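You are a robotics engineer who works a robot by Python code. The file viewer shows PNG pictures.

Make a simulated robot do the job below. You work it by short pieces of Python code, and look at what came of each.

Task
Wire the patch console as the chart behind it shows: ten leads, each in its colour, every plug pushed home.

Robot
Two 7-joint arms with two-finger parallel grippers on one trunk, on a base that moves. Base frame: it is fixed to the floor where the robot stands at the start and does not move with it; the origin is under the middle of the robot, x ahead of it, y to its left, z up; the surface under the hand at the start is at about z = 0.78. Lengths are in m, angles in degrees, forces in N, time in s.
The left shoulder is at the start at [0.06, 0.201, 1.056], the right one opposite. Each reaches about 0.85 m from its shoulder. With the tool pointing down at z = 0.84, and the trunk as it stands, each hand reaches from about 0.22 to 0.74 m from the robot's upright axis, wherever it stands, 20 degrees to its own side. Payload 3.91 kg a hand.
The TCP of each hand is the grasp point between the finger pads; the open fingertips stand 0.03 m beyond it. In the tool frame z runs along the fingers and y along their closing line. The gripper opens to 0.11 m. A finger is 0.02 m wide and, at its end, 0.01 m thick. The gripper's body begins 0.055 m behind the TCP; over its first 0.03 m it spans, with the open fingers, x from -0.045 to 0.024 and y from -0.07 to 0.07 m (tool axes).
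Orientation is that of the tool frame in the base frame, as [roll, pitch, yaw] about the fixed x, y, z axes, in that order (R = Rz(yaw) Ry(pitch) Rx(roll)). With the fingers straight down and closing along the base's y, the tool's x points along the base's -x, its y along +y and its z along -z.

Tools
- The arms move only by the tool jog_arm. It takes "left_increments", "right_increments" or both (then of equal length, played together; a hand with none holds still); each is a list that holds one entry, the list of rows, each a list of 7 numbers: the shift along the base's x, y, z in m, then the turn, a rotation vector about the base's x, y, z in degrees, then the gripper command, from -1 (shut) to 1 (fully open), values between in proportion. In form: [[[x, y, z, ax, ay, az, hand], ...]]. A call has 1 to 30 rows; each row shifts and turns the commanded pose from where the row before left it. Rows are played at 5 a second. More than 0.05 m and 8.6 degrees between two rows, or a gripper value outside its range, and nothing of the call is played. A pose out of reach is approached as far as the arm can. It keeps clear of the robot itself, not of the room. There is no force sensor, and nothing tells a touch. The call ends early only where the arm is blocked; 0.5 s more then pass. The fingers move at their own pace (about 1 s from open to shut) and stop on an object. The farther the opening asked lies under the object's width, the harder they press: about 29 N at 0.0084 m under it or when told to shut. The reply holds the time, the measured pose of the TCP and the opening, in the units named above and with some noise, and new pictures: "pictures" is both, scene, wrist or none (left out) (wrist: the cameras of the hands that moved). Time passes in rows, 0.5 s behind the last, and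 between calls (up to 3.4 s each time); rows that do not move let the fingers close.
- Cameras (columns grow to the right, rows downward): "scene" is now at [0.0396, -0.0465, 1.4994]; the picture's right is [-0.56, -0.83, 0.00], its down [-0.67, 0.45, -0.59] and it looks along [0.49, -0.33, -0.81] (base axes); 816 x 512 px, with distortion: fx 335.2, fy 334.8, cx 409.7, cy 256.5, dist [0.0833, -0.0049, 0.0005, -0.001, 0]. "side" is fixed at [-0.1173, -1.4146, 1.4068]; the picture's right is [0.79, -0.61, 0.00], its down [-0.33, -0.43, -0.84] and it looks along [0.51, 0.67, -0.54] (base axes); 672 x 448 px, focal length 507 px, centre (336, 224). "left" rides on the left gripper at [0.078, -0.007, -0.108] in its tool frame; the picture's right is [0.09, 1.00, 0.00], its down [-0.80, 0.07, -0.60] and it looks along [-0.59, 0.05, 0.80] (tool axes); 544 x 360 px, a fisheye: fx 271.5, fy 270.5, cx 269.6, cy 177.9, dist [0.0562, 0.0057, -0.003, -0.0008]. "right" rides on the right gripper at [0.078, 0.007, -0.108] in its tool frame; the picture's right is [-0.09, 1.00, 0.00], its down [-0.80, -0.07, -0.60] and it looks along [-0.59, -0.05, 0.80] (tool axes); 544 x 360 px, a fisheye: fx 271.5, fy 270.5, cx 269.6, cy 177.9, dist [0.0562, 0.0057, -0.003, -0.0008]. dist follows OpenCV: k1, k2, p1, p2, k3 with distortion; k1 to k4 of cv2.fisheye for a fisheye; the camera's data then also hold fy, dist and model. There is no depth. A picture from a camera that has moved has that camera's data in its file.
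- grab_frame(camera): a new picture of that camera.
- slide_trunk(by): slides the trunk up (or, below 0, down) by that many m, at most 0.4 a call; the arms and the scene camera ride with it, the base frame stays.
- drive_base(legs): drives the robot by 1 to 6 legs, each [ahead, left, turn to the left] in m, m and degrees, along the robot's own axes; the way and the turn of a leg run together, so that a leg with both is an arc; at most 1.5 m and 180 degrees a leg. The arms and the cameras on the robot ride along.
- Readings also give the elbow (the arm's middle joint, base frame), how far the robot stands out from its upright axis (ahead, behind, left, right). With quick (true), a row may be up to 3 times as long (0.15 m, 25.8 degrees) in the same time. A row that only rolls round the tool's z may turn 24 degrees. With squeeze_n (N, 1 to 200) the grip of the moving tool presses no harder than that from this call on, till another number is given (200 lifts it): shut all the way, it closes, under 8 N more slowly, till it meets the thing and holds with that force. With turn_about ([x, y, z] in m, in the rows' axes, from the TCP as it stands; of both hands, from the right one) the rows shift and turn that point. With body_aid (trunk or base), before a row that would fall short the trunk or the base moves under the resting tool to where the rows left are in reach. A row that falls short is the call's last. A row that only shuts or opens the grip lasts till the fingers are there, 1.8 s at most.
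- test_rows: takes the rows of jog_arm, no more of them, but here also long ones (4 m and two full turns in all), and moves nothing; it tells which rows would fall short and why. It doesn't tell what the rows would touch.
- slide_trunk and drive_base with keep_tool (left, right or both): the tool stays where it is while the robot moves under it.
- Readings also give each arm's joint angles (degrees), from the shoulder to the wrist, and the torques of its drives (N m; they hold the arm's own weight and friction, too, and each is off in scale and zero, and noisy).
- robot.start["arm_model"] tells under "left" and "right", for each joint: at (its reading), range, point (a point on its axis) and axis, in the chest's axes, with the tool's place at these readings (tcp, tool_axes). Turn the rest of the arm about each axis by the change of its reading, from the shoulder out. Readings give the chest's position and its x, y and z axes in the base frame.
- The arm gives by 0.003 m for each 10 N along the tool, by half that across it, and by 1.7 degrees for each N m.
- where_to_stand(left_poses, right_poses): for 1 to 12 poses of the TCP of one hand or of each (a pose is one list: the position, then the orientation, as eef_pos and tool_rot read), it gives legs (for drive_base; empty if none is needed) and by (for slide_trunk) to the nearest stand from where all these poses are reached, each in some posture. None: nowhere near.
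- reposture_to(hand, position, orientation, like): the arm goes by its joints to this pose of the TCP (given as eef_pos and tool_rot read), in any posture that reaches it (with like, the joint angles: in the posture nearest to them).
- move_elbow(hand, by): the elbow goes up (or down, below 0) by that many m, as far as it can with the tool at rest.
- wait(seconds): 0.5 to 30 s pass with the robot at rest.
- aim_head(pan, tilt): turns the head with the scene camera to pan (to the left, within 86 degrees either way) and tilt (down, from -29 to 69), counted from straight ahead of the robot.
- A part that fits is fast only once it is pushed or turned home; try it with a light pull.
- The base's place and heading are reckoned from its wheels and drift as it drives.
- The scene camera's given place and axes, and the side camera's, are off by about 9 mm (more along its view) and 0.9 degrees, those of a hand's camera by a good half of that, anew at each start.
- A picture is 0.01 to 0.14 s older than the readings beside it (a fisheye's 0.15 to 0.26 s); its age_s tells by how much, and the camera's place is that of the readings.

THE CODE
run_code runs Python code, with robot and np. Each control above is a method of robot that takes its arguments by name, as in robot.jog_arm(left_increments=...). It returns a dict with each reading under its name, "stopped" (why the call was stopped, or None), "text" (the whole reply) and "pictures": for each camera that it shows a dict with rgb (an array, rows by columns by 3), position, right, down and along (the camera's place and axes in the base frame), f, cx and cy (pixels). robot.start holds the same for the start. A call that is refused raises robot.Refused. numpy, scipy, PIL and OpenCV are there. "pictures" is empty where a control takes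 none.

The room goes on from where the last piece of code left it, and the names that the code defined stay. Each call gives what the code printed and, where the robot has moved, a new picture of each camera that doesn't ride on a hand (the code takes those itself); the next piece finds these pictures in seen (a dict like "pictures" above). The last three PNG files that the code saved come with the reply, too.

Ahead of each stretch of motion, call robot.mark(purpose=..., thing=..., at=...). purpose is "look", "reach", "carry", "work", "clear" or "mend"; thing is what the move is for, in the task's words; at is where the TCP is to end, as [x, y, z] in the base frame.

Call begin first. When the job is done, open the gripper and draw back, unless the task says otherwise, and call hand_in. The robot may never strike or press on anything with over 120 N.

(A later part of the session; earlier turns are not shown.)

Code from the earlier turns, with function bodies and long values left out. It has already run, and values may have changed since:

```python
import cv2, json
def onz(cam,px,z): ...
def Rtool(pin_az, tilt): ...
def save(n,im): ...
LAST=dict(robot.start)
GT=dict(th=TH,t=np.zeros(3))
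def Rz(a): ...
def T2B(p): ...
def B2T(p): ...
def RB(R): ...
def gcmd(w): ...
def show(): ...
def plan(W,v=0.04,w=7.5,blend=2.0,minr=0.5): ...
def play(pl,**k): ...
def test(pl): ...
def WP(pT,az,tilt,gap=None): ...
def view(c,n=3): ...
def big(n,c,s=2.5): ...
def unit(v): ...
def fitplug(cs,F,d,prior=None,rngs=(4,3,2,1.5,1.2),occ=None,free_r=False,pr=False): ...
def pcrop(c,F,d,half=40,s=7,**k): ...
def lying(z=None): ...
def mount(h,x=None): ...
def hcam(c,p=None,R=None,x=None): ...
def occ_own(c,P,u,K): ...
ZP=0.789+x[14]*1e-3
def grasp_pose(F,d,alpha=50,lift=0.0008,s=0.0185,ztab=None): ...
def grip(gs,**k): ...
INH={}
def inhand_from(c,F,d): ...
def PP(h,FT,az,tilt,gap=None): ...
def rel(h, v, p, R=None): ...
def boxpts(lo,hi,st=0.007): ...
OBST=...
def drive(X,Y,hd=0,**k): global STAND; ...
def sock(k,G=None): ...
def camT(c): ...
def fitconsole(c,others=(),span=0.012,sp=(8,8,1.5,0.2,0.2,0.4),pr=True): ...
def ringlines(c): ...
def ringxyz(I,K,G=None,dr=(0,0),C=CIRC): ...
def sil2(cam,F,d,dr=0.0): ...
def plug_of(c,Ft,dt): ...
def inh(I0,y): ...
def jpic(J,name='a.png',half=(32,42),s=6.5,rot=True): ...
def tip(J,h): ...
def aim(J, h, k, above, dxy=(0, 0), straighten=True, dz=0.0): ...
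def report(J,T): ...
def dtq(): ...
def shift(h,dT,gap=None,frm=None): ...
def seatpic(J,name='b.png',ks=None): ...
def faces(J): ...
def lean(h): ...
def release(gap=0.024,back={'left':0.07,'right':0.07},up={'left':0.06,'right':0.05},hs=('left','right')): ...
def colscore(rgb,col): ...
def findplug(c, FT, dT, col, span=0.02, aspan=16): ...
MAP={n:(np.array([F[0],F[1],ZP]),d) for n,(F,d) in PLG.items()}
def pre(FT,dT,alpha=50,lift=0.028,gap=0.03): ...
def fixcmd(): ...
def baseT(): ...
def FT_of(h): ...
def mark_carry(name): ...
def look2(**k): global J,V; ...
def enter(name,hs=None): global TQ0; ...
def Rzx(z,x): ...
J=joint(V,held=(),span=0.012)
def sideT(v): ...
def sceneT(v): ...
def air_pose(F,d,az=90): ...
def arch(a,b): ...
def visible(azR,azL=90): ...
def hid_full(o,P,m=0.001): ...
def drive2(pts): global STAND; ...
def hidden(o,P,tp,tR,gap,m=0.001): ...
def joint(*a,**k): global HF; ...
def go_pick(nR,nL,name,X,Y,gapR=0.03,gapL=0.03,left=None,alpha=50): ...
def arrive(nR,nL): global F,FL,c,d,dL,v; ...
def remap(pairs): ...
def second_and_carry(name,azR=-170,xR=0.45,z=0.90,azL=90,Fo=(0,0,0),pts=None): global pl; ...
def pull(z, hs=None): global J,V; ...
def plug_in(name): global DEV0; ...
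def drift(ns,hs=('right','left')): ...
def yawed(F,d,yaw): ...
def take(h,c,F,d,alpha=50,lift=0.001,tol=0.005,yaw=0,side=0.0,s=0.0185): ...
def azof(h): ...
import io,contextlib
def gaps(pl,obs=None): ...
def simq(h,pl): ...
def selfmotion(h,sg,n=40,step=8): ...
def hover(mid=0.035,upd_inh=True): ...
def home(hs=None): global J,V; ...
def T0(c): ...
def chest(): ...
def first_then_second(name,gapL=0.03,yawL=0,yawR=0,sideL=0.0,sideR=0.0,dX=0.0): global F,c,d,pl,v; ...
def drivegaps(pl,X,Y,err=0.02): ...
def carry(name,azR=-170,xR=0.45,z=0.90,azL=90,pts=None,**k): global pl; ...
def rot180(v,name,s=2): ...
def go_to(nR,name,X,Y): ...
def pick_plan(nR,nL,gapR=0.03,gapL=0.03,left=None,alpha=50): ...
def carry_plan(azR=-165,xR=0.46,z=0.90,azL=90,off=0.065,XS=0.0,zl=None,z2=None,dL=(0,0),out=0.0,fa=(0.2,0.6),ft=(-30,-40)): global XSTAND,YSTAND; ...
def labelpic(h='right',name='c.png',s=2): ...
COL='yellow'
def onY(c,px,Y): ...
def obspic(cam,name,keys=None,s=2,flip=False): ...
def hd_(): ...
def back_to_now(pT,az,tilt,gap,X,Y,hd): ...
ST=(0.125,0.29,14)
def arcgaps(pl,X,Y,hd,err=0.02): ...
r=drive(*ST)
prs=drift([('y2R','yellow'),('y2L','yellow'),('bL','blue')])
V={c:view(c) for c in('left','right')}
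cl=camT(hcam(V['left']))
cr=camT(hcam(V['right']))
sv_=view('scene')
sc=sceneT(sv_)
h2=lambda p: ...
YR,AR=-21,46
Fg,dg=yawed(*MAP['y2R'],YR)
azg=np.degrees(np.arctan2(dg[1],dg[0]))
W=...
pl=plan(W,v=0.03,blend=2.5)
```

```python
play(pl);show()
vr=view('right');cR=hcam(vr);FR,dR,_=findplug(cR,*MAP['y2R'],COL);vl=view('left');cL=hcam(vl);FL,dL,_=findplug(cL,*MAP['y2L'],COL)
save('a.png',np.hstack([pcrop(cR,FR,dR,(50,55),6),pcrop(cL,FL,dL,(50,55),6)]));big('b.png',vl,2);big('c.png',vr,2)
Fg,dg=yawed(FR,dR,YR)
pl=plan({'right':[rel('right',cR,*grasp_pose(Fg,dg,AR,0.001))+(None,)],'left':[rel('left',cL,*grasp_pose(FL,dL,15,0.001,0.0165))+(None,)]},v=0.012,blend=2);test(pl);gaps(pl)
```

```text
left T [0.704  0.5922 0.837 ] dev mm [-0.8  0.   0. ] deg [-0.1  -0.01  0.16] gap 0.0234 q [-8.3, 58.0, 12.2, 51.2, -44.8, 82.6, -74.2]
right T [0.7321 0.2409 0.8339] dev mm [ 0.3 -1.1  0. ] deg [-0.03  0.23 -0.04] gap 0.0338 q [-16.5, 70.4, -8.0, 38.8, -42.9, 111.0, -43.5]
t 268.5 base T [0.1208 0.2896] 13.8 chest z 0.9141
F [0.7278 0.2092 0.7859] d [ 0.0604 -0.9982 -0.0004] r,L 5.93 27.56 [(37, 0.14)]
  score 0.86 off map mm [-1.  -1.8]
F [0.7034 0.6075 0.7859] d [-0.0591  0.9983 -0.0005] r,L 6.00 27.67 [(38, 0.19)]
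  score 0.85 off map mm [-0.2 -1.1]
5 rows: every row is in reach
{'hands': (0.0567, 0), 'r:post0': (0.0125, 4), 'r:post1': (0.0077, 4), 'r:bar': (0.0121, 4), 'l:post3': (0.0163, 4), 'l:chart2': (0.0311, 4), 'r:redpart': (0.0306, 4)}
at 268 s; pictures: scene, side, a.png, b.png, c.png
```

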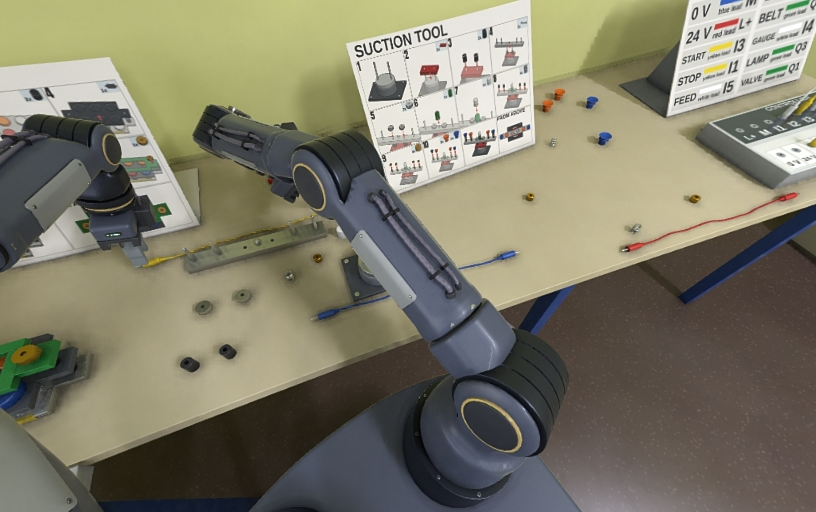

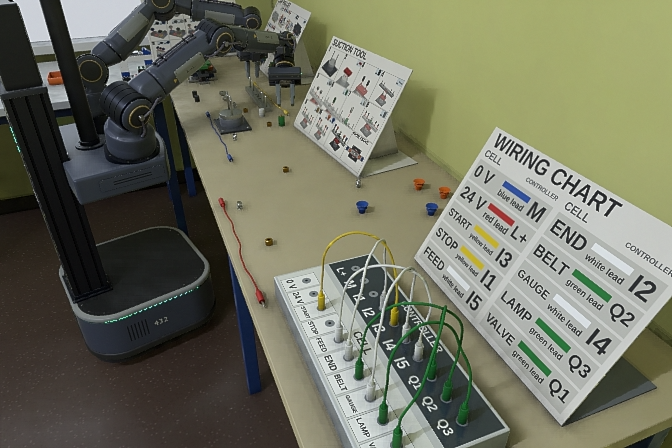

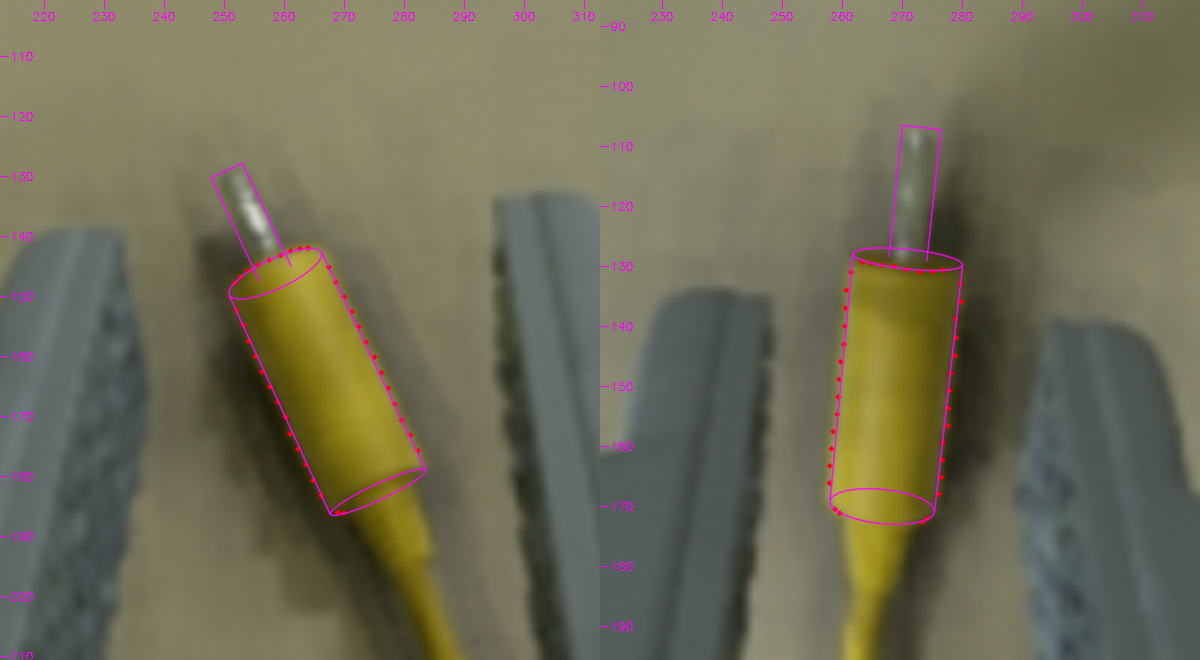

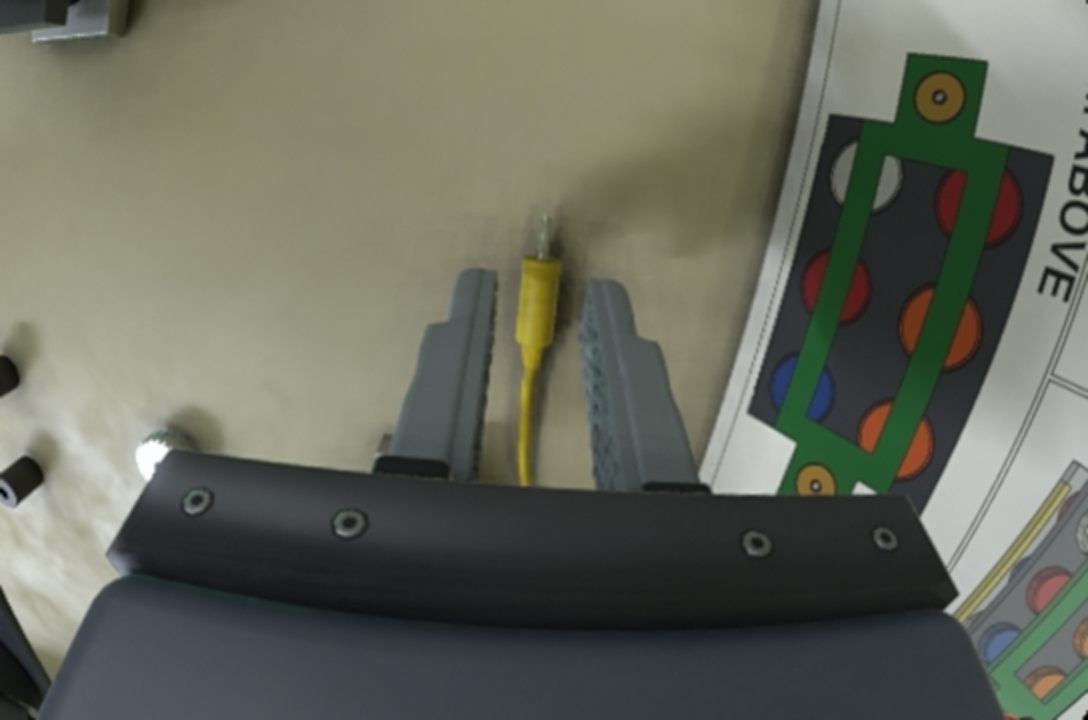

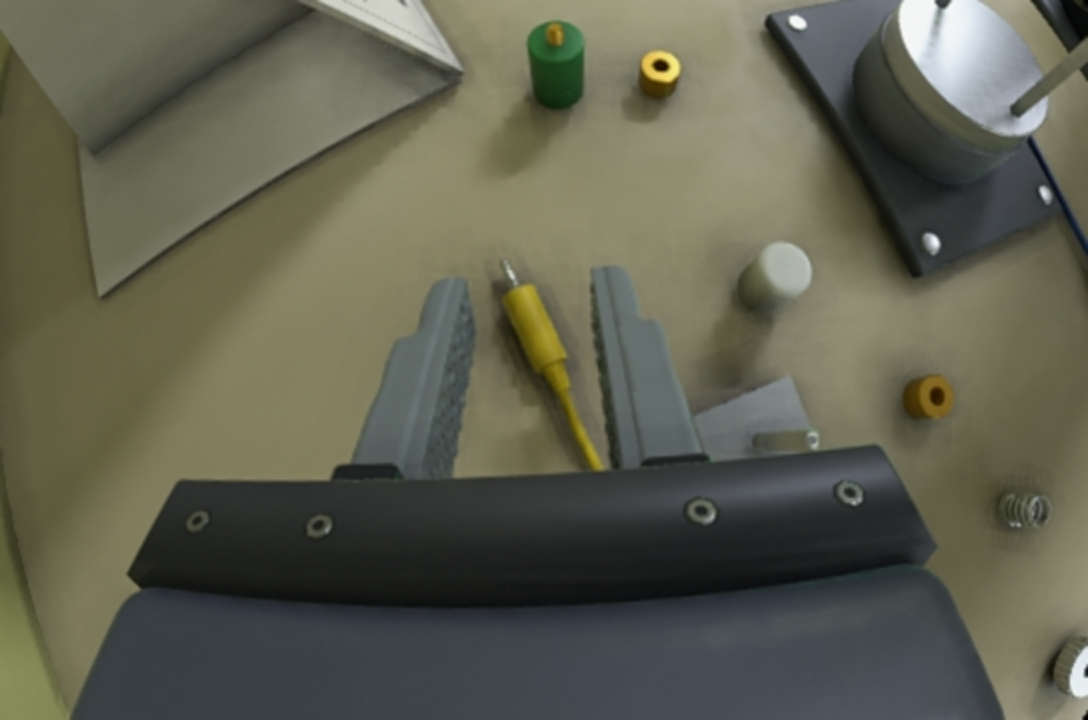

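```python
pl=plan({'right':[rel('right',cR,*grasp_pose(Fg,dg,AR,0.001))+(None,)],'left':[rel('left',cL,*grasp_pose(FL,dL,15,0.001,0.023))+(None,)]},v=0.012,blend=2);gaps(pl);play(pl)
ims=[];okk=True;NEW={}
for h,F_,d_ in(('right',FR,dR),('left',FL,dL)):
    c2=hcam(view(h));F2,d2,info=fitplug([c2],F_,d_,lying(),occ=occ_own,free_r=True,pr=True);Ft,dt=inhand_from(c2,F2,d2);m=Ft-0.0185*dt;print('  in hand',Ft,dt,m)
    ims.append(pcrop(c2,F2,d2,(45,55),5));okk&=abs(m[1])<0.005 and info[0][0]>=15
    m[1]=0;dt[1]=0;dt=unit(dt);NEW[h]=(m+0.0193*dt,dt)
if okk:
    grip({'left':-1,'right':-1});INH.update(NEW)
show();save('a.png',np.hstack(ims));big('b.png',view('left'),2);big('c.png',view('right'),2)
```

```text
{'hands': (0.0512, 4), 'r:post0': (0.0125, 4), 'r:post1': (0.0077, 4), 'r:bar': (0.0121, 4), 'l:post3': (0.0145, 4), 'l:chart2': (0.0307, 4), 'r:redpart': (0.0306, 4), 'l:bar': (0.0389, 4)}
F [0.7274 0.2097 0.7859] d [ 0.0589 -0.9983  0.0003] r,L 6.03 27.77 [(38, 0.15)]
  in hand [ 0.0044 -0.0069  0.039 ] [ 0.6447 -0.3608  0.6739] [-0.0075 -0.0002  0.0265]
F [0.7033 0.6067 0.7859] d [-0.0614  0.9981 -0.0005] r,L 6.05 28.01 [(35, 0.34)]
  in hand [ 0.0136 -0.0007  0.0308] [ 0.9649 -0.0009  0.2626] [-0.0043 -0.0007  0.0259]
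left T [0.7047 0.5854 0.8116] dev mm [-0.9 -1.3  1.5] deg [-0.05 -0.06  0.1 ] gap 0.0107 q [-8.3, 59.7, 11.6, 53.1, -45.4, 79.5, -72.6]
right T [0.7304 0.2422 0.8077] dev mm [-0.6  0.8  0.9] deg [ 0.    0.17 -0.28] gap 0.0109 q [-15.8, 71.7, -7.8, 40.7, -42.3, 108.1, -41.1]
t 270.6 base T [0.1207 0.2896] 13.8 chest z 0.914
at 271 s; pictures: scene, side, a.png, b.png, c.png
```

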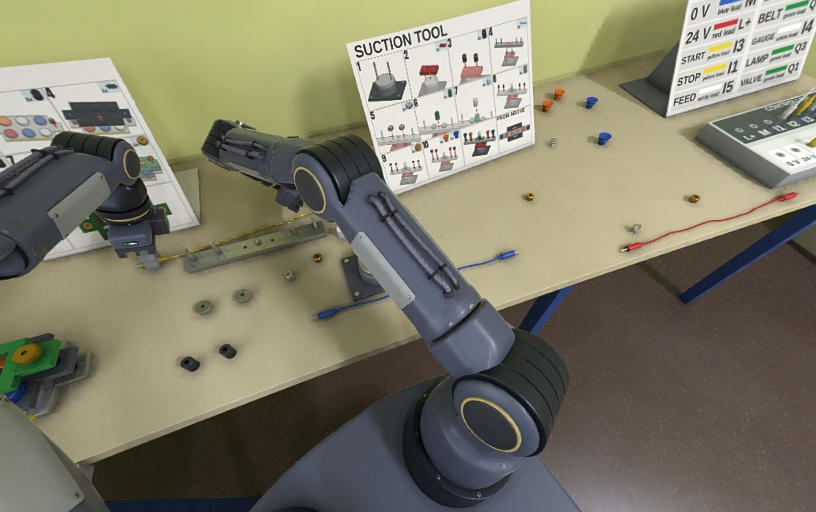

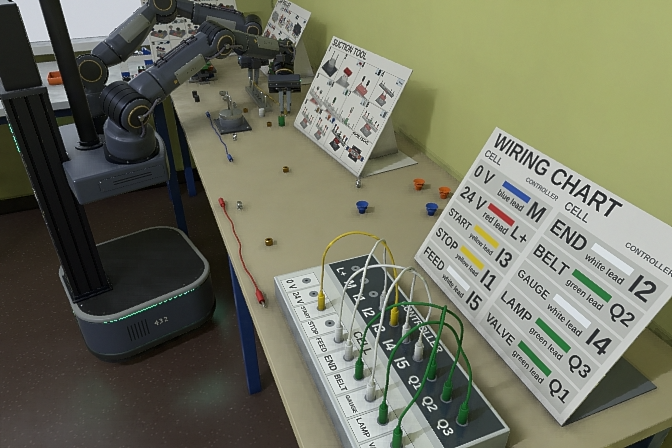

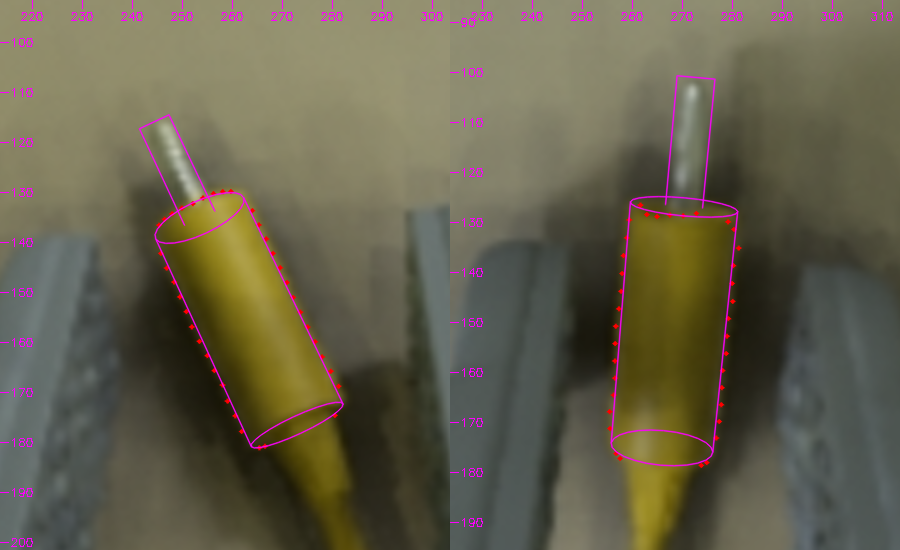

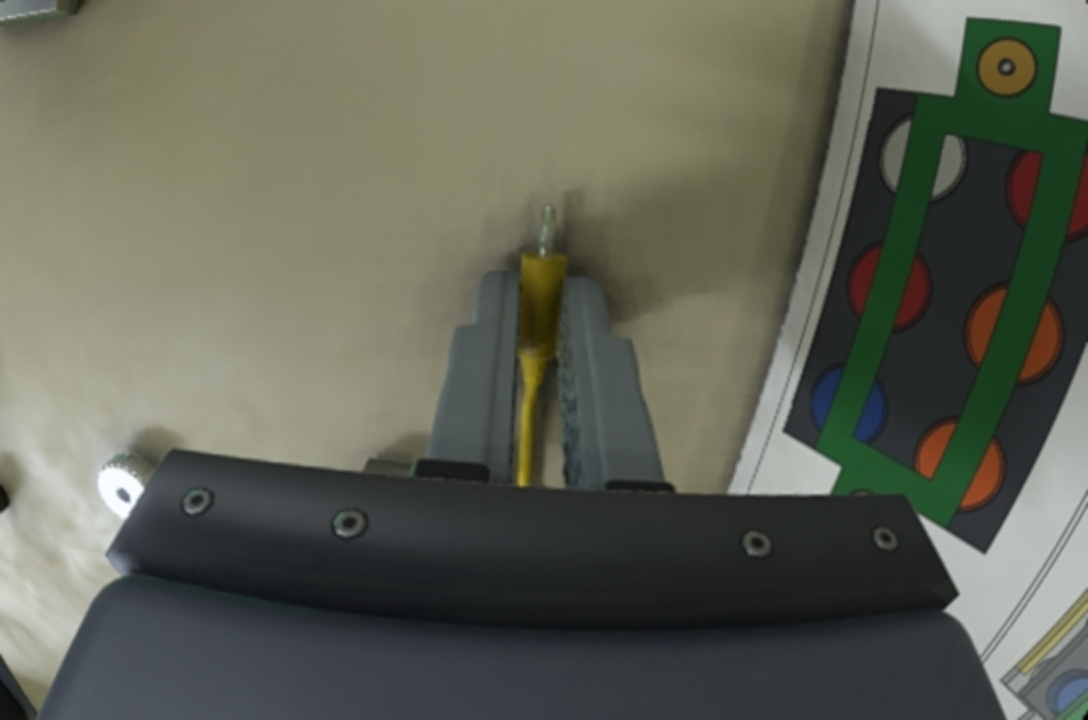

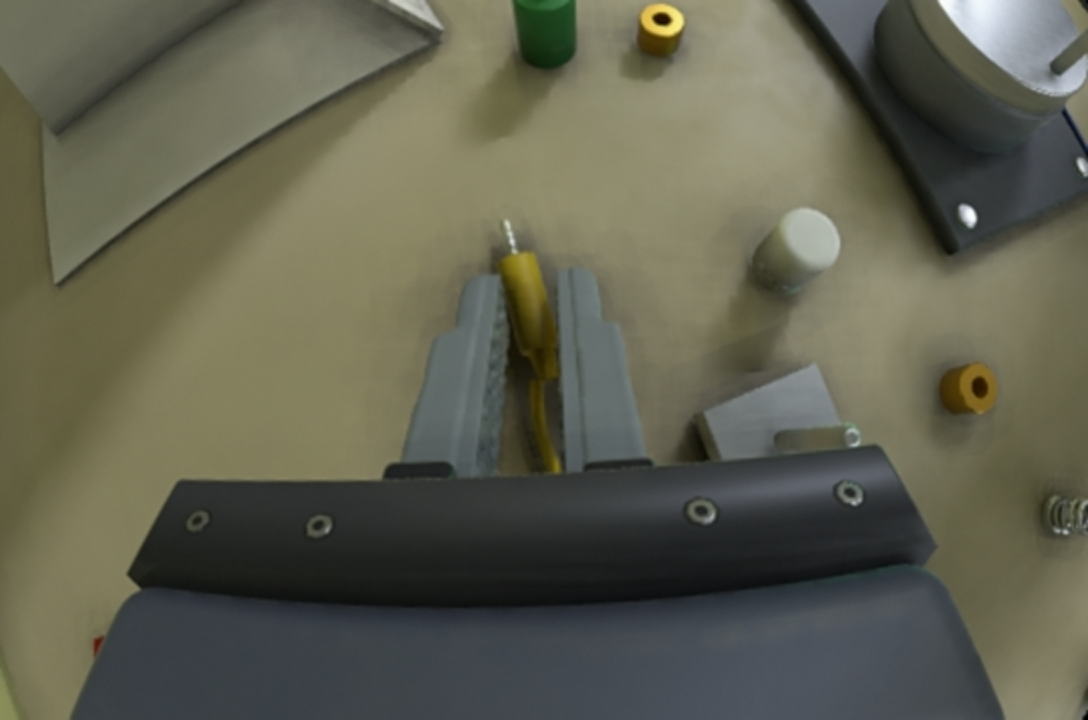

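```python
vr=view('right');big('c.png',vr,2);show()
c2=hcam(vr);p_,R_=c2['tp'],c2['tR'];F2,d2,info=fitplug([c2],p_+R_@INH['right'][0],R_@INH['right'][1],lying(),occ=occ_own,free_r=True,pr=True);print(inhand_from(c2,F2,d2),INH['right']);save('a.png',pcrop(c2,F2,d2,(45,55),6))
L=FT_of('left');R=FT_of('right');print(L,R);aR=azof('right');aL=azof('left');print(aR,aL)
SP=np.array([0.688,0.703,ZP])
W={'right':[PP('right',R+[0.002,0.006,0.018],aR,40),PP('right',R+[-0.002,0.05,0.035],-98,15),PP('right',[0.718,0.322,0.818],-90,0),None],
   'left':[PP('left',L+[0,0.002,0.010],aL,15),PP('left',L+[-0.006,0.04,0.014],aL,15),PP('left',SP+[0,-0.002,0.010],aL,15),PP('left',SP+[0,0,0.0005],aL,15)]}
pl=plan(W,v=[0.015,0.03,0.03,0.01],blend=2,minr=[1.5,1,1,1.5]);test(pl);gaps(pl);print(simq('left',pl)[-1],simq('right',pl)[-1])
print([round(float(np.linalg.norm((a[0]+a[1]@INH['left'][0])-(b[0]+b[1]@INH['right'][0]))),3) for a,b in zip(pl[1]['left'],pl[1]['right'])])
dl=unit([np.cos(np.radians(aL)),np.sin(np.radians(aL)),0]);gaps((None,{'left':[pre(SP,dl,50,0.001,0.022)],'right':[pl[1]['right'][-1]]}))
```

```text
left T [0.7047 0.5854 0.8116] dev mm [-0.9 -1.3  1.5] deg [-0.05 -0.06  0.1 ] gap 0.0107 q [-8.3, 59.7, 11.6, 53.1, -45.4, 79.5, -72.6]
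right T [0.7304 0.2422 0.8077] dev mm [-0.6  0.8  0.9] deg [ 0.    0.17 -0.28] gap 0.0109 q [-15.8, 71.7, -7.8, 40.7, -42.3, 108.1, -41.1]
t 270.6 base T [0.1207 0.2896] 13.8 chest z 0.914
F [0.7198 0.2082 0.7859] d [-0.3629 -0.9318 -0.0001] r,L 4.28 27.87 [(9, 0.17)]
(array([ 0.0078, -0.0011,  0.0405]), array([0.694 , 0.0594, 0.7175])) (array([0.0058, 0.    , 0.0404]), array([0.6913, 0.    , 0.7226]))
[0.7044 0.6086 0.784 ] [0.7211 0.2099 0.7828]
252.45017105208424 93.27531431303505
11 rows: every row is in reach
{'hands': (0.0517, 0), 'r:post0': (0.0151, 0), 'r:post1': (0.0076, 1), 'r:bar': (0.0215, 0), 'r:redpart': (0.0337, 0), 'l:post3': (0.0162, 0), 'l:chart2': (0.0315, 0), 'l:pallet': (0.0207, 10)}
[  1.  56.  11.  53. -46.  77. -82.] [-10.  49.  10.  63. -28.  76. -51.]
[0.398, 0.397, 0.395, 0.394, 0.392, 0.39, 0.387, 0.383, 0.382, 0.383, 0.383]
{'hands': (0.0781, 0), 'l:post3': (0.0266, 0), 'l:chart2': (0.0221, 0), 'r:post0': (0.0375, 0), 'r:post1': (0.0235, 0), 'r:bar': (0.0361, 0)}
at 271 s; pictures: scene, side, c.png, a.png
```

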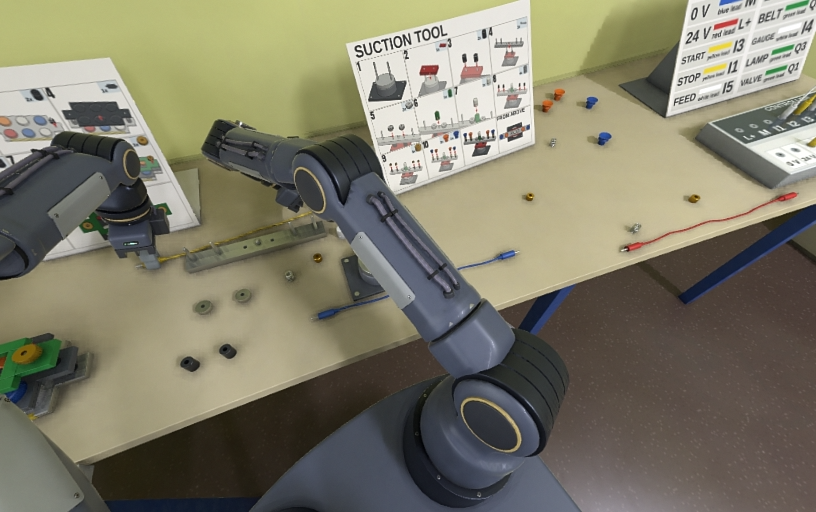

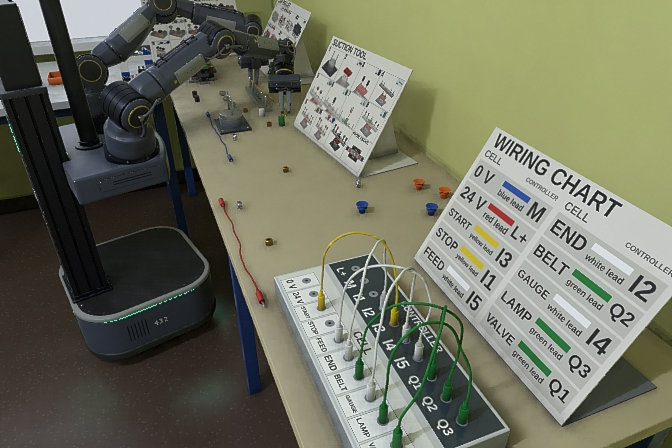

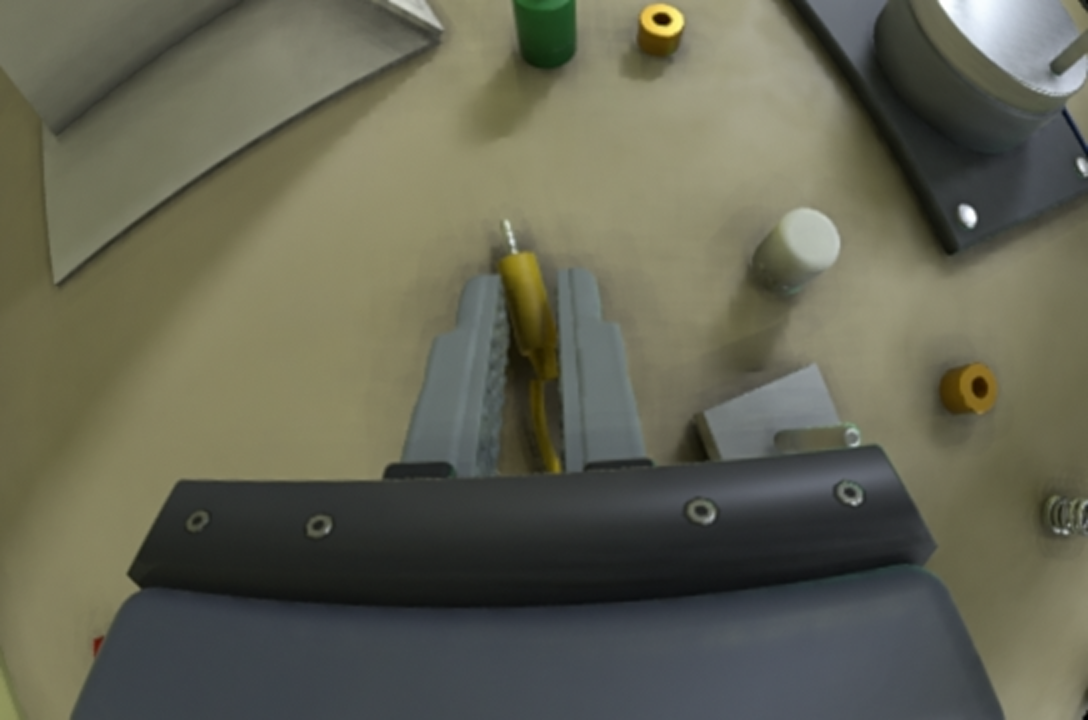

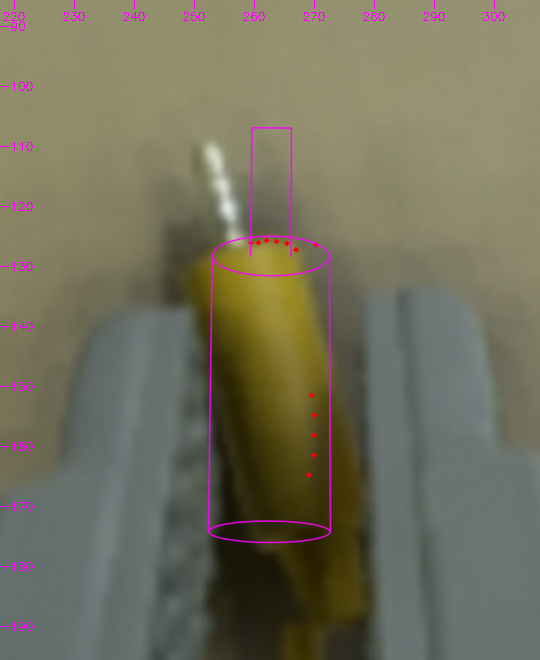

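```python
W={'right':[PP('right',R+[0.004,0.008,0.018],aR,40),PP('right',R+[0.001,0.06,0.035],-98,15),PP('right',[0.720,0.338,0.818],-90,0),None],
   'left':[PP('left',L+[0,0.000,0.010],aL,15),PP('left',L+[-0.006,0.035,0.014],aL,15),PP('left',SP+[0,-0.002,0.010],aL,15),PP('left',SP+[0,0,-0.001],aL,15)]}
pl=plan(W,v=[0.015,0.03,0.03,0.01],blend=2,minr=[1.5,1,1,1.5]);t=test(pl);g=gaps(pl)
if 'every row' in t['text'] and min(a for a,b in g.values())>0.007:
    robot.mark(purpose='carry',thing='yellow lead STOP-I1, clear of the posts for the slanted grip',at=[float(a) for a in pl[1]['left'][-1][0]])
    play(pl);show();print(FT_of('left'))
    vl=view('left');big('b.png',vl,2);big('c.png',view('right'),2)
```

```text
11 rows: every row is in reach
{'hands': (0.0512, 0), 'r:post0': (0.0154, 0), 'r:post1': (0.008, 0), 'r:bar': (0.0215, 0), 'r:redpart': (0.0333, 0), 'l:post3': (0.0162, 0), 'l:bar': (0.0398, 0), 'l:chart2': (0.0315, 0), 'l:pallet': (0.0199, 10)}
left T [0.6891 0.6814 0.8114] dev mm [-0.1  0.2  0.3] deg [ 0.11 -0.19  0.07] gap 0.0107 q [0.5, 55.6, 10.5, 54.5, -45.3, 76.2, -81.6]
right T [0.7195 0.3433 0.8584] dev mm [-0.5 -0.6 -0. ] deg [ 0.3 -0.  -0.1] gap 0.011 q [-11.3, 50.6, 10.1, 60.9, -27.5, 76.8, -49.7]
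t 273.1 base T [0.1208 0.2896] 13.8 chest z 0.9144
[0.688  0.703  0.7849]
at 273 s; pictures: scene, side, b.png, c.png
```

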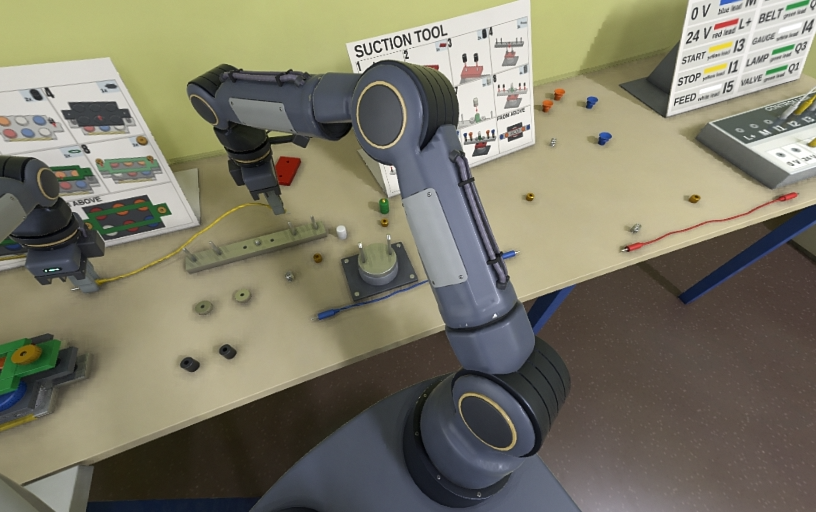

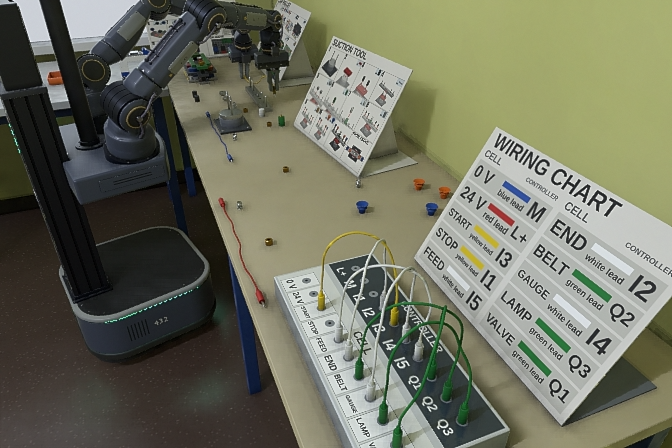

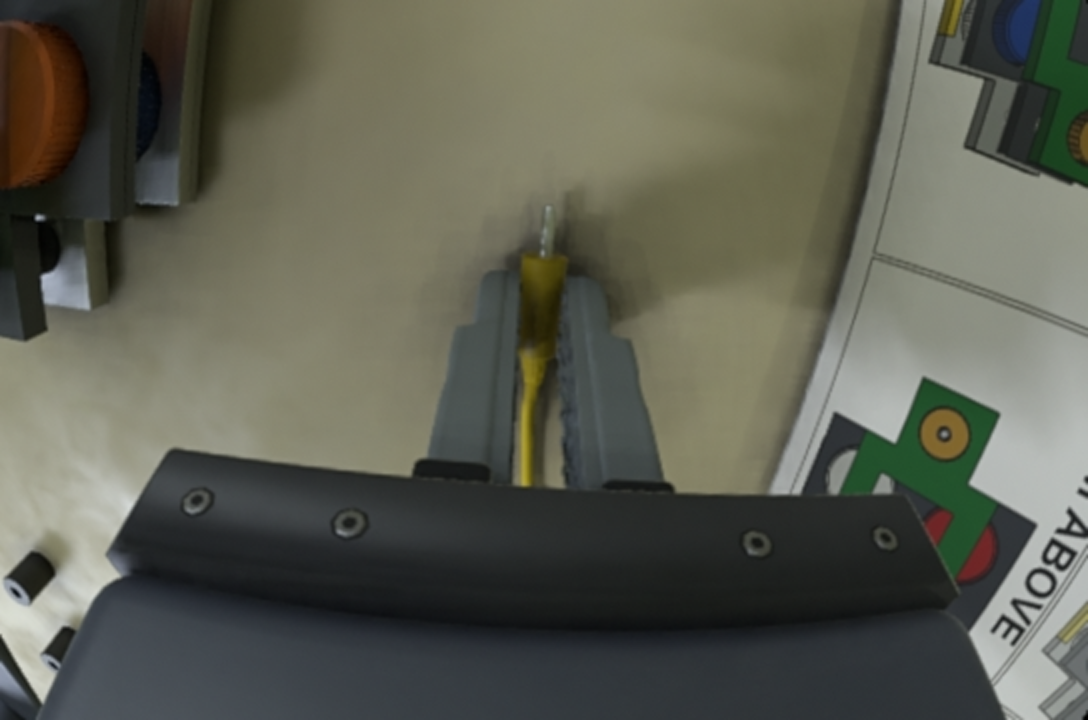

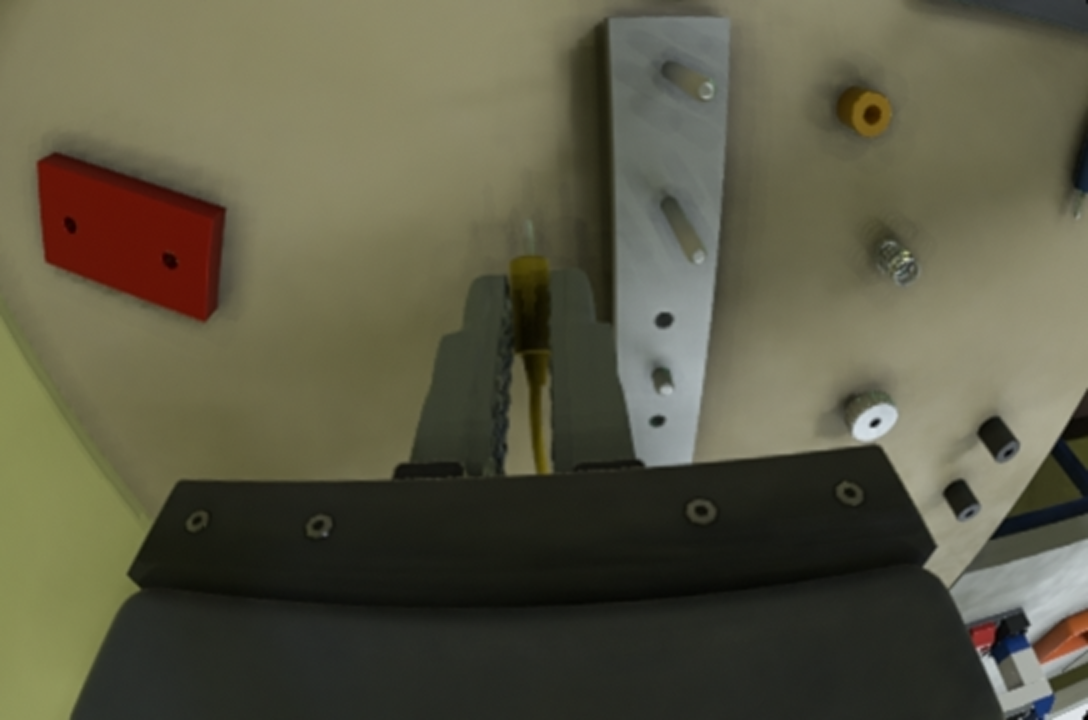

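```python
robot.mark(purpose='reach',thing='yellow lead STOP-I1, slanted grip on the other plug',at=[float(a) for a in pre(SP,dl,50,0.001)[0]])
grip({'left':gcmd(0.022)})
c=hcam(view('left'));F,d,info=findplug(c,SP,dl,COL,span=0.008,aspan=8)
W={'left':[rel('left',c,*grasp_pose(F,d,32,0.004,0.021))+(None,),rel('left',c,*grasp_pose(F,d,50,0.001))+(None,)]}
pl=plan(W,v=0.012,blend=2);g=gaps(pl)
if info[0][0]>=15 and min(a for a,b in g.values())>0.01:
    play(pl)
    c2=hcam(view('left'));F2,d2,info=findplug(c2,B2T(F),d@Rz(GT['th']),COL,span=0.008,aspan=8);Ft,dt=inhand_from(c2,F2,d2);m=Ft-0.0185*dt;print('  in hand',Ft,dt,m)
    save('a.png',pcrop(c2,F2,d2,(45,55),6))
    if abs(m[1])<0.004 and info[0][0]>=15 and abs((Ft-[0.0044,0,0.0383])@dt)<0.002:
        grip({'left':-1});m[1]=0;dt[1]=0;dt=unit(dt);INH['left']=(m+0.0193*dt,dt);print('closed')
show()
```

```text
F [0.6868 0.7027 0.7859] d [-0.0573  0.9984 -0.0008] r,L 6.02 27.59 [(38, 0.27)]
  score 0.81 off map mm [-1.2 -0.3]
{'hands': (0.0622, 6), 'l:pallet': (0.0219, 0), 'l:chart2': (0.0224, 6), 'l:post3': (0.0266, 6)}
F [0.6877 0.7026 0.7859] d [-0.0618  0.9981 -0.0001] r,L 6.01 27.56 [(39, 0.22)]
  score 0.81 off map mm [ 0.9 -0.1]
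  in hand [ 0.0054 -0.0007  0.0393] [ 0.6397 -0.0084  0.7686] [-0.0064 -0.0005  0.0251]
closed
left T [0.6905 0.6691 0.8069] dev mm [ 0.8 -0.2  1.2] deg [ 0.04  0.1  -0.07] gap 0.0106 q [-14.7, 63.4, -4.0, 59.7, -67.6, 80.6, -62.3]
right T [0.7198 0.3428 0.8582] dev mm [-0.2 -1.  -0.2] deg [ 0.2 -0.  -0.1] gap 0.011 q [-11.3, 50.7, 10.1, 60.9, -27.5, 76.8, -49.7]
t 276.4 base T [0.1208 0.2896] 13.8 chest z 0.9147
at 276 s; pictures: scene, side, a.png
```

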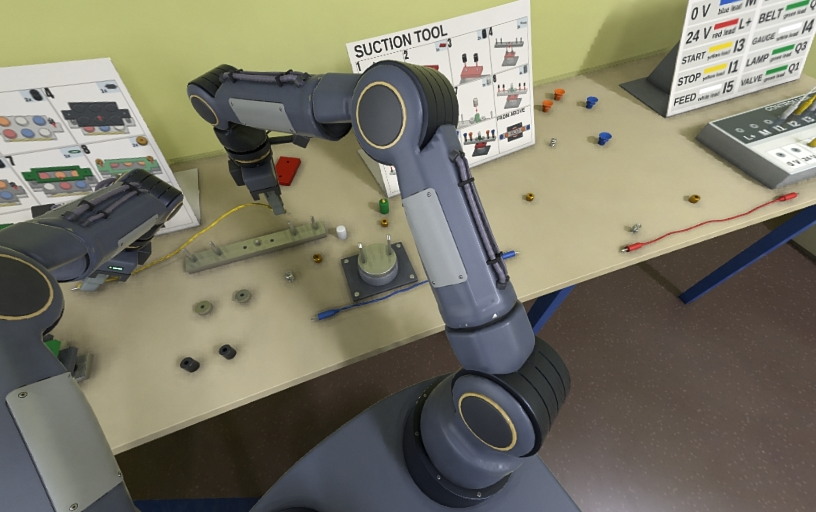

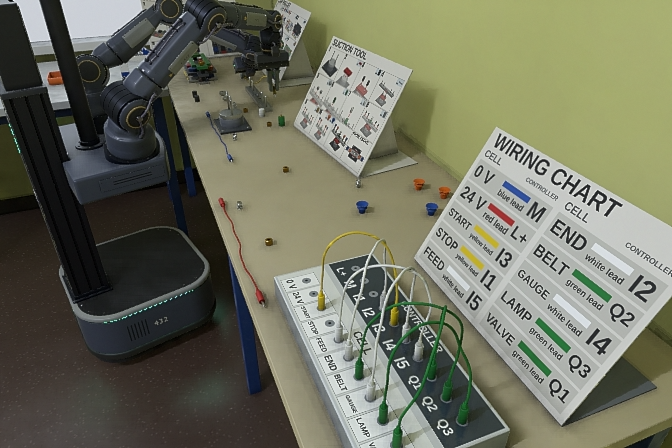

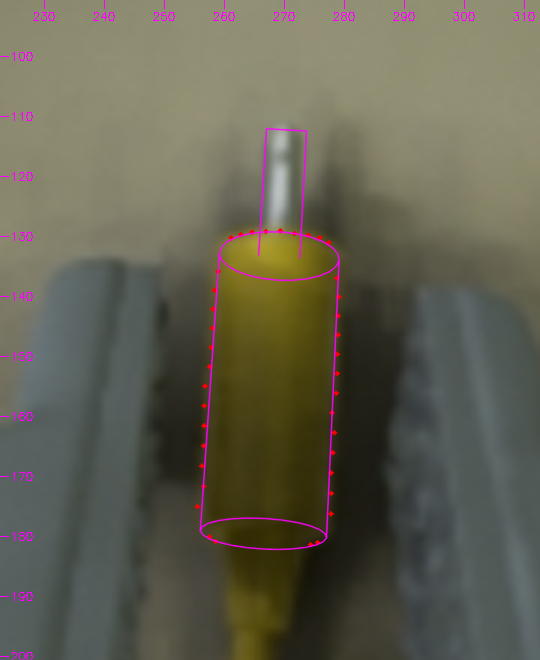

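```python
TG={'left':'K2','right':'C3'}
def tiltof(h): return -np.degrees(np.arctan2(INH[h][1][0],INH[h][1][2]))
def visible(azR,azL=90):
    P={}
    for h,az in(('left',azL),('right',azR)):
        R=Rtool(az,tiltof(h));p=sock(TG[h])+[0,0,0.017]-R@INH[h][0];P[h]=(p,R,p+R@mount(h)[0])
    out=[]
    for h,g in(('right','left'),('left','right')):
        o=P[h][2];pts=np.array([sock(TG[g])+[0,0,z]+s*np.cross(unit(sock(TG[g])-o),[0,0,1]) for z in(0.003,0.008,0.013,0.018,0.022) for s in(-0.006,0,0.006)])
        hid=hidden(o,pts,P[h][0],P[h][1],0.011,0.001)|hid_full(o,pts);out.append(int((~hid).sum()))
    s_=io.StringIO()
    with contextlib.redirect_stdout(s_): g=gaps((None,{h:[(T2B(P[h][0]-[0,0,0.017]),RB(P[h][1]),gcmd(0.022))] for h in P}))
    return out,{k:a for k,(a,b) in g.items() if a<0.03}
print(tiltof('left'),tiltof('right'))
for az in(-200,-195,-190,-185,-180,-175,-170): print(az,visible(az))
```

```text
-39.77330478845143 -43.7327310025984
-200 ([15, 15], {'l:console': 0.0051, 'r:console': 0.0045, 'r:a4': 0.0189, 'r:a6': 0.0098})
-195 ([5, 15], {'l:console': 0.0051, 'r:console': 0.0049, 'r:a4': 0.0182, 'r:a6': 0.0116})
-190 ([5, 15], {'l:console': 0.0051, 'r:console': 0.005, 'r:a4': 0.0178, 'r:a6': 0.0137})
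-185 ([9, 15], {'l:console': 0.0051, 'r:console': 0.0048, 'r:a4': 0.0178, 'r:a6': 0.0161})
-180 ([11, 15], {'l:console': 0.0051, 'r:console': 0.0044, 'r:a4': 0.018, 'r:a6': 0.018})
-175 ([3, 15], {'l:console': 0.0051, 'r:console': 0.0045, 'r:a4': 0.0161, 'r:a6': 0.0178, 'r:a7': 0.0244})
-170 ([1, 15], {'l:console': 0.0051, 'r:console': 0.0046, 'r:a4': 0.0137, 'r:a6': 0.0178, 'r:a7': 0.018})
at 276 s; pictures: none, as the robot has not moved
```

```python
for az in(-184,-183,-182,-181): print(az,visible(az)[0])
def PN(h,FT,az,tilt,X,Y,hd=0):
    xb,yb,_=baseT();dh=hd_()-hd;q=Rz(np.radians(dh))@(np.array(FT)-[X,Y,0])+[xb,yb,0];return q,az+dh,tilt
K,C=sock('K2'),sock('C3');XSTAND=-0.05;YSTAND=(K[1]+C[1])/2+0.065
Lf,aLf,tL=PN('left',K+[0.012,0.02,0.10],90,tiltof('left'),XSTAND,YSTAND);Rf,aRf,tR=PN('right',C+[-0.042,0,0.10],-182,tiltof('right'),XSTAND,YSTAND);print(Lf,Rf)
L=FT_of('left');R=FT_of('right');aL=azof('left')
W={'left':[PP('left',L+[0,-0.006,0.02],aL,44),PP('left',[0.70,0.61,0.885],95,0),PP('left',[0.72,0.50,0.92],100,-32),PP('left',Lf,aLf,tL)],
   'right':[PP('right',R+[0,0,0.01],-90,-3),PP('right',[0.70,0.33,0.895],-105,-18),PP('right',[0.66,0.32,0.925],-135,-35),PP('right',Rf,aRf,tR)]}
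pl=plan(W,blend=3,minr=[1.5,1,1,1]);test(pl);gaps(pl);print(simq('right',pl)[::2]);print(simq('left',pl)[::2])
print([round(float(np.linalg.norm((a[0]+a[1]@INH['left'][0])-(b[0]+b[1]@INH['right'][0]))),3) for a,b in zip(pl[1]['left'],pl[1]['right'])])
arcgaps(pl,-0.045,0.12,0)
```

```text
-184 [10, 15]
-183 [14, 15]
-182 [11, 15]
-181 [10, 15]
[0.7514 0.4182 0.9262] [0.6199 0.3251 0.9262]
20 rows: every row is in reach
{'hands': (0.0641, 0), 'l:post3': (0.0298, 0), 'l:chart2': (0.0238, 0), 'r:post1': (0.0248, 2), 'r:bar': (0.0378, 0)}
[[-11.  51.  10.  60. -27.  77. -50.]
 [-10.  49.  11.  62. -26.  76. -50.]
 [ -8.  45.  12.  65. -23.  73. -48.]
 [ -6.  40.  13.  69. -19.  70. -45.]
 [ -5.  34.  14.  75. -16.  65. -40.]
 [ -4.  26.  13.  86. -14.  54. -30.]
 [ -7.  18.  10.  97. -16.  41. -15.]
 [-18.  13.   3. 106. -29.  33.  12.]
 [-32.  12.  -5. 113. -52.  34.  50.]
 [-40.  12.  -7. 115. -63.  40.  72.]]
[[-14.  63.  -4.  59. -67.  81. -63.]
 [-13.  60.  -1.  58. -63.  81. -67.]
 [-11.  56.   6.  54. -54.  84. -74.]
 [ -7.  54.  12.  47. -44.  88. -80.]
 [ -5.  55.  18.  39. -35.  93. -83.]
 [ -3.  55.  24.  35. -26.  95. -81.]
 [ -0.  56.  29.  36. -18.  92. -77.]
 [ -0.  57.  32.  37. -13.  88. -74.]
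 [ -2.  59.  33.  36. -11.  84. -71.]
 [ -4.  60.  34.  36. -11.  82. -69.]]
[0.368, 0.365, 0.359, 0.349, 0.336, 0.323, 0.309, 0.295, 0.279, 0.26, 0.24, 0.22, 0.203, 0.188, 0.175, 0.167, 0.162, 0.16, 0.161, 0.161]
way {'hands': (0.1094, 29)}
landing {'hands': (0.1094, 8)}
at 276 s; pictures: scene, side
```

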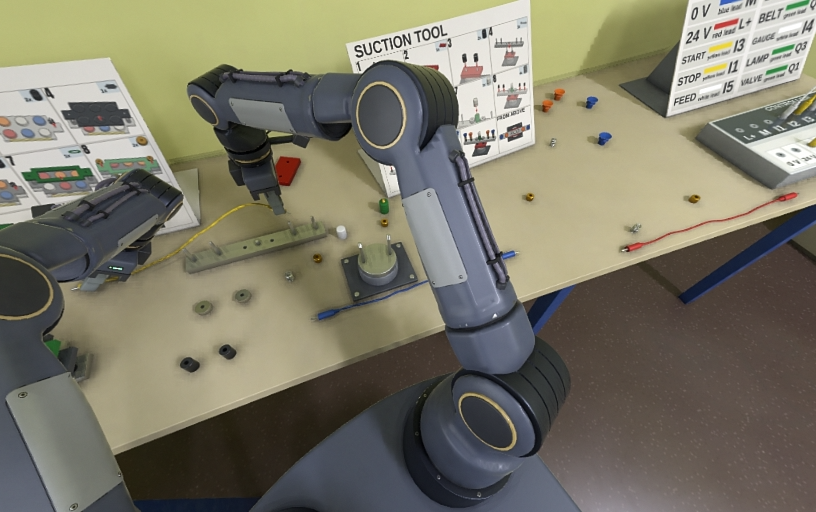

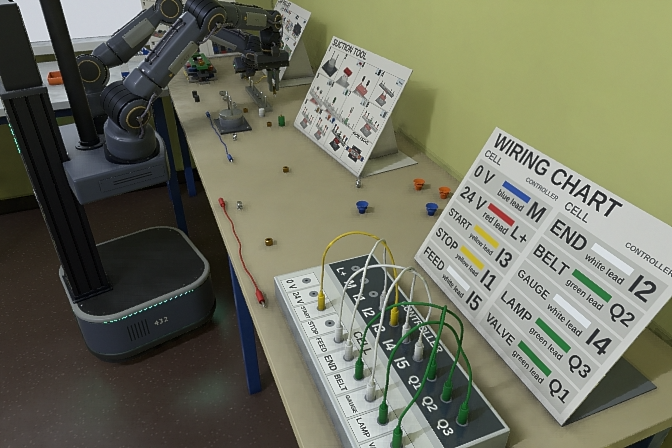

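```python
mark_carry('yellow lead STOP-I1');play(pl);show()
if LAST['right_joint angles'][1]>3 and 0.009<LAST['left_finger_gap']<0.0125 and 0.009<LAST['right_finger_gap']<0.0125:
    drive2([(-0.03,0.08),(XSTAND,YSTAND+0.008)]);show()
    look2(span=0.018);jpic(J);labelpic('left','b.png');labelpic('right','c.png')
```

```text
left T [0.7467 0.4374 0.9611] dev mm [ 0.3 -1.1  0.5] deg [-0.1  -0.1  -0.14] gap 0.0106 q [-4.1, 59.4, 32.4, 36.3, -8.9, 81.4, -69.3]
right T [0.5961 0.3195 0.9591] dev mm [-0.6 -0.8 -0.3] deg [-0.15  0.    0.16] gap 0.011 q [-40.5, 12.6, -6.8, 115.3, -64.5, 41.0, 75.0]
t 281.0 base T [0.1208 0.2896] 13.8 chest z 0.9152
left T [ 0.5921 -0.7629  0.9617] dev mm [ 0.9 -0.6  0.9] deg [-0.04 -0.01  0.04] gap 0.0106 q [-4.1, 59.4, 32.4, 36.2, -8.9, 81.4, -69.3]
right T [ 0.419  -0.8431  0.9577] dev mm [ 0.8  0.1 -0. ] deg [-0.07  0.12 -0.04] gap 0.011 q [-40.4, 12.6, -6.8, 115.3, -64.5, 41.0, 74.9]
t 286.8 base T [-0.049  -0.7607] 0.1 chest z 0.9139
shared [ 4.91 18.76  0.15  0.38  0.   -0.   -0.14 -0.01] | rings {'l': '46/46 0.12', 'r': '114/114 0.11'} plugs {'l>l': '24/25 0.22', 'l>r': '44/47 0.27', 'r>l': '46/47 0.29', 'r>r': '22/27 0.25'}
  left pose [ 0.33 -0.47 -0.02 -0.04  0.06  0.18] plug [-0.43 -0.3   0.18  0.88 -0.1  -0.09] sd [0.22 0.39 0.12 0.6  0.36]
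  right pose [-0.3   0.59  0.51  0.    0.02 -0.1 ] plug [-0.01  1.33 -0.21  1.42  0.14 -0.11] sd [0.17 0.38 0.13 0.64 0.34]
left K2 tip-socket mm [15.47 24.52 87.  ] lean deg [-0.1  0.6]
right C3 tip-socket mm [-40.25   3.64  85.15] lean deg [-1.6  0. ]
at 287 s; pictures: scene, side, a.png, b.png, c.png
```

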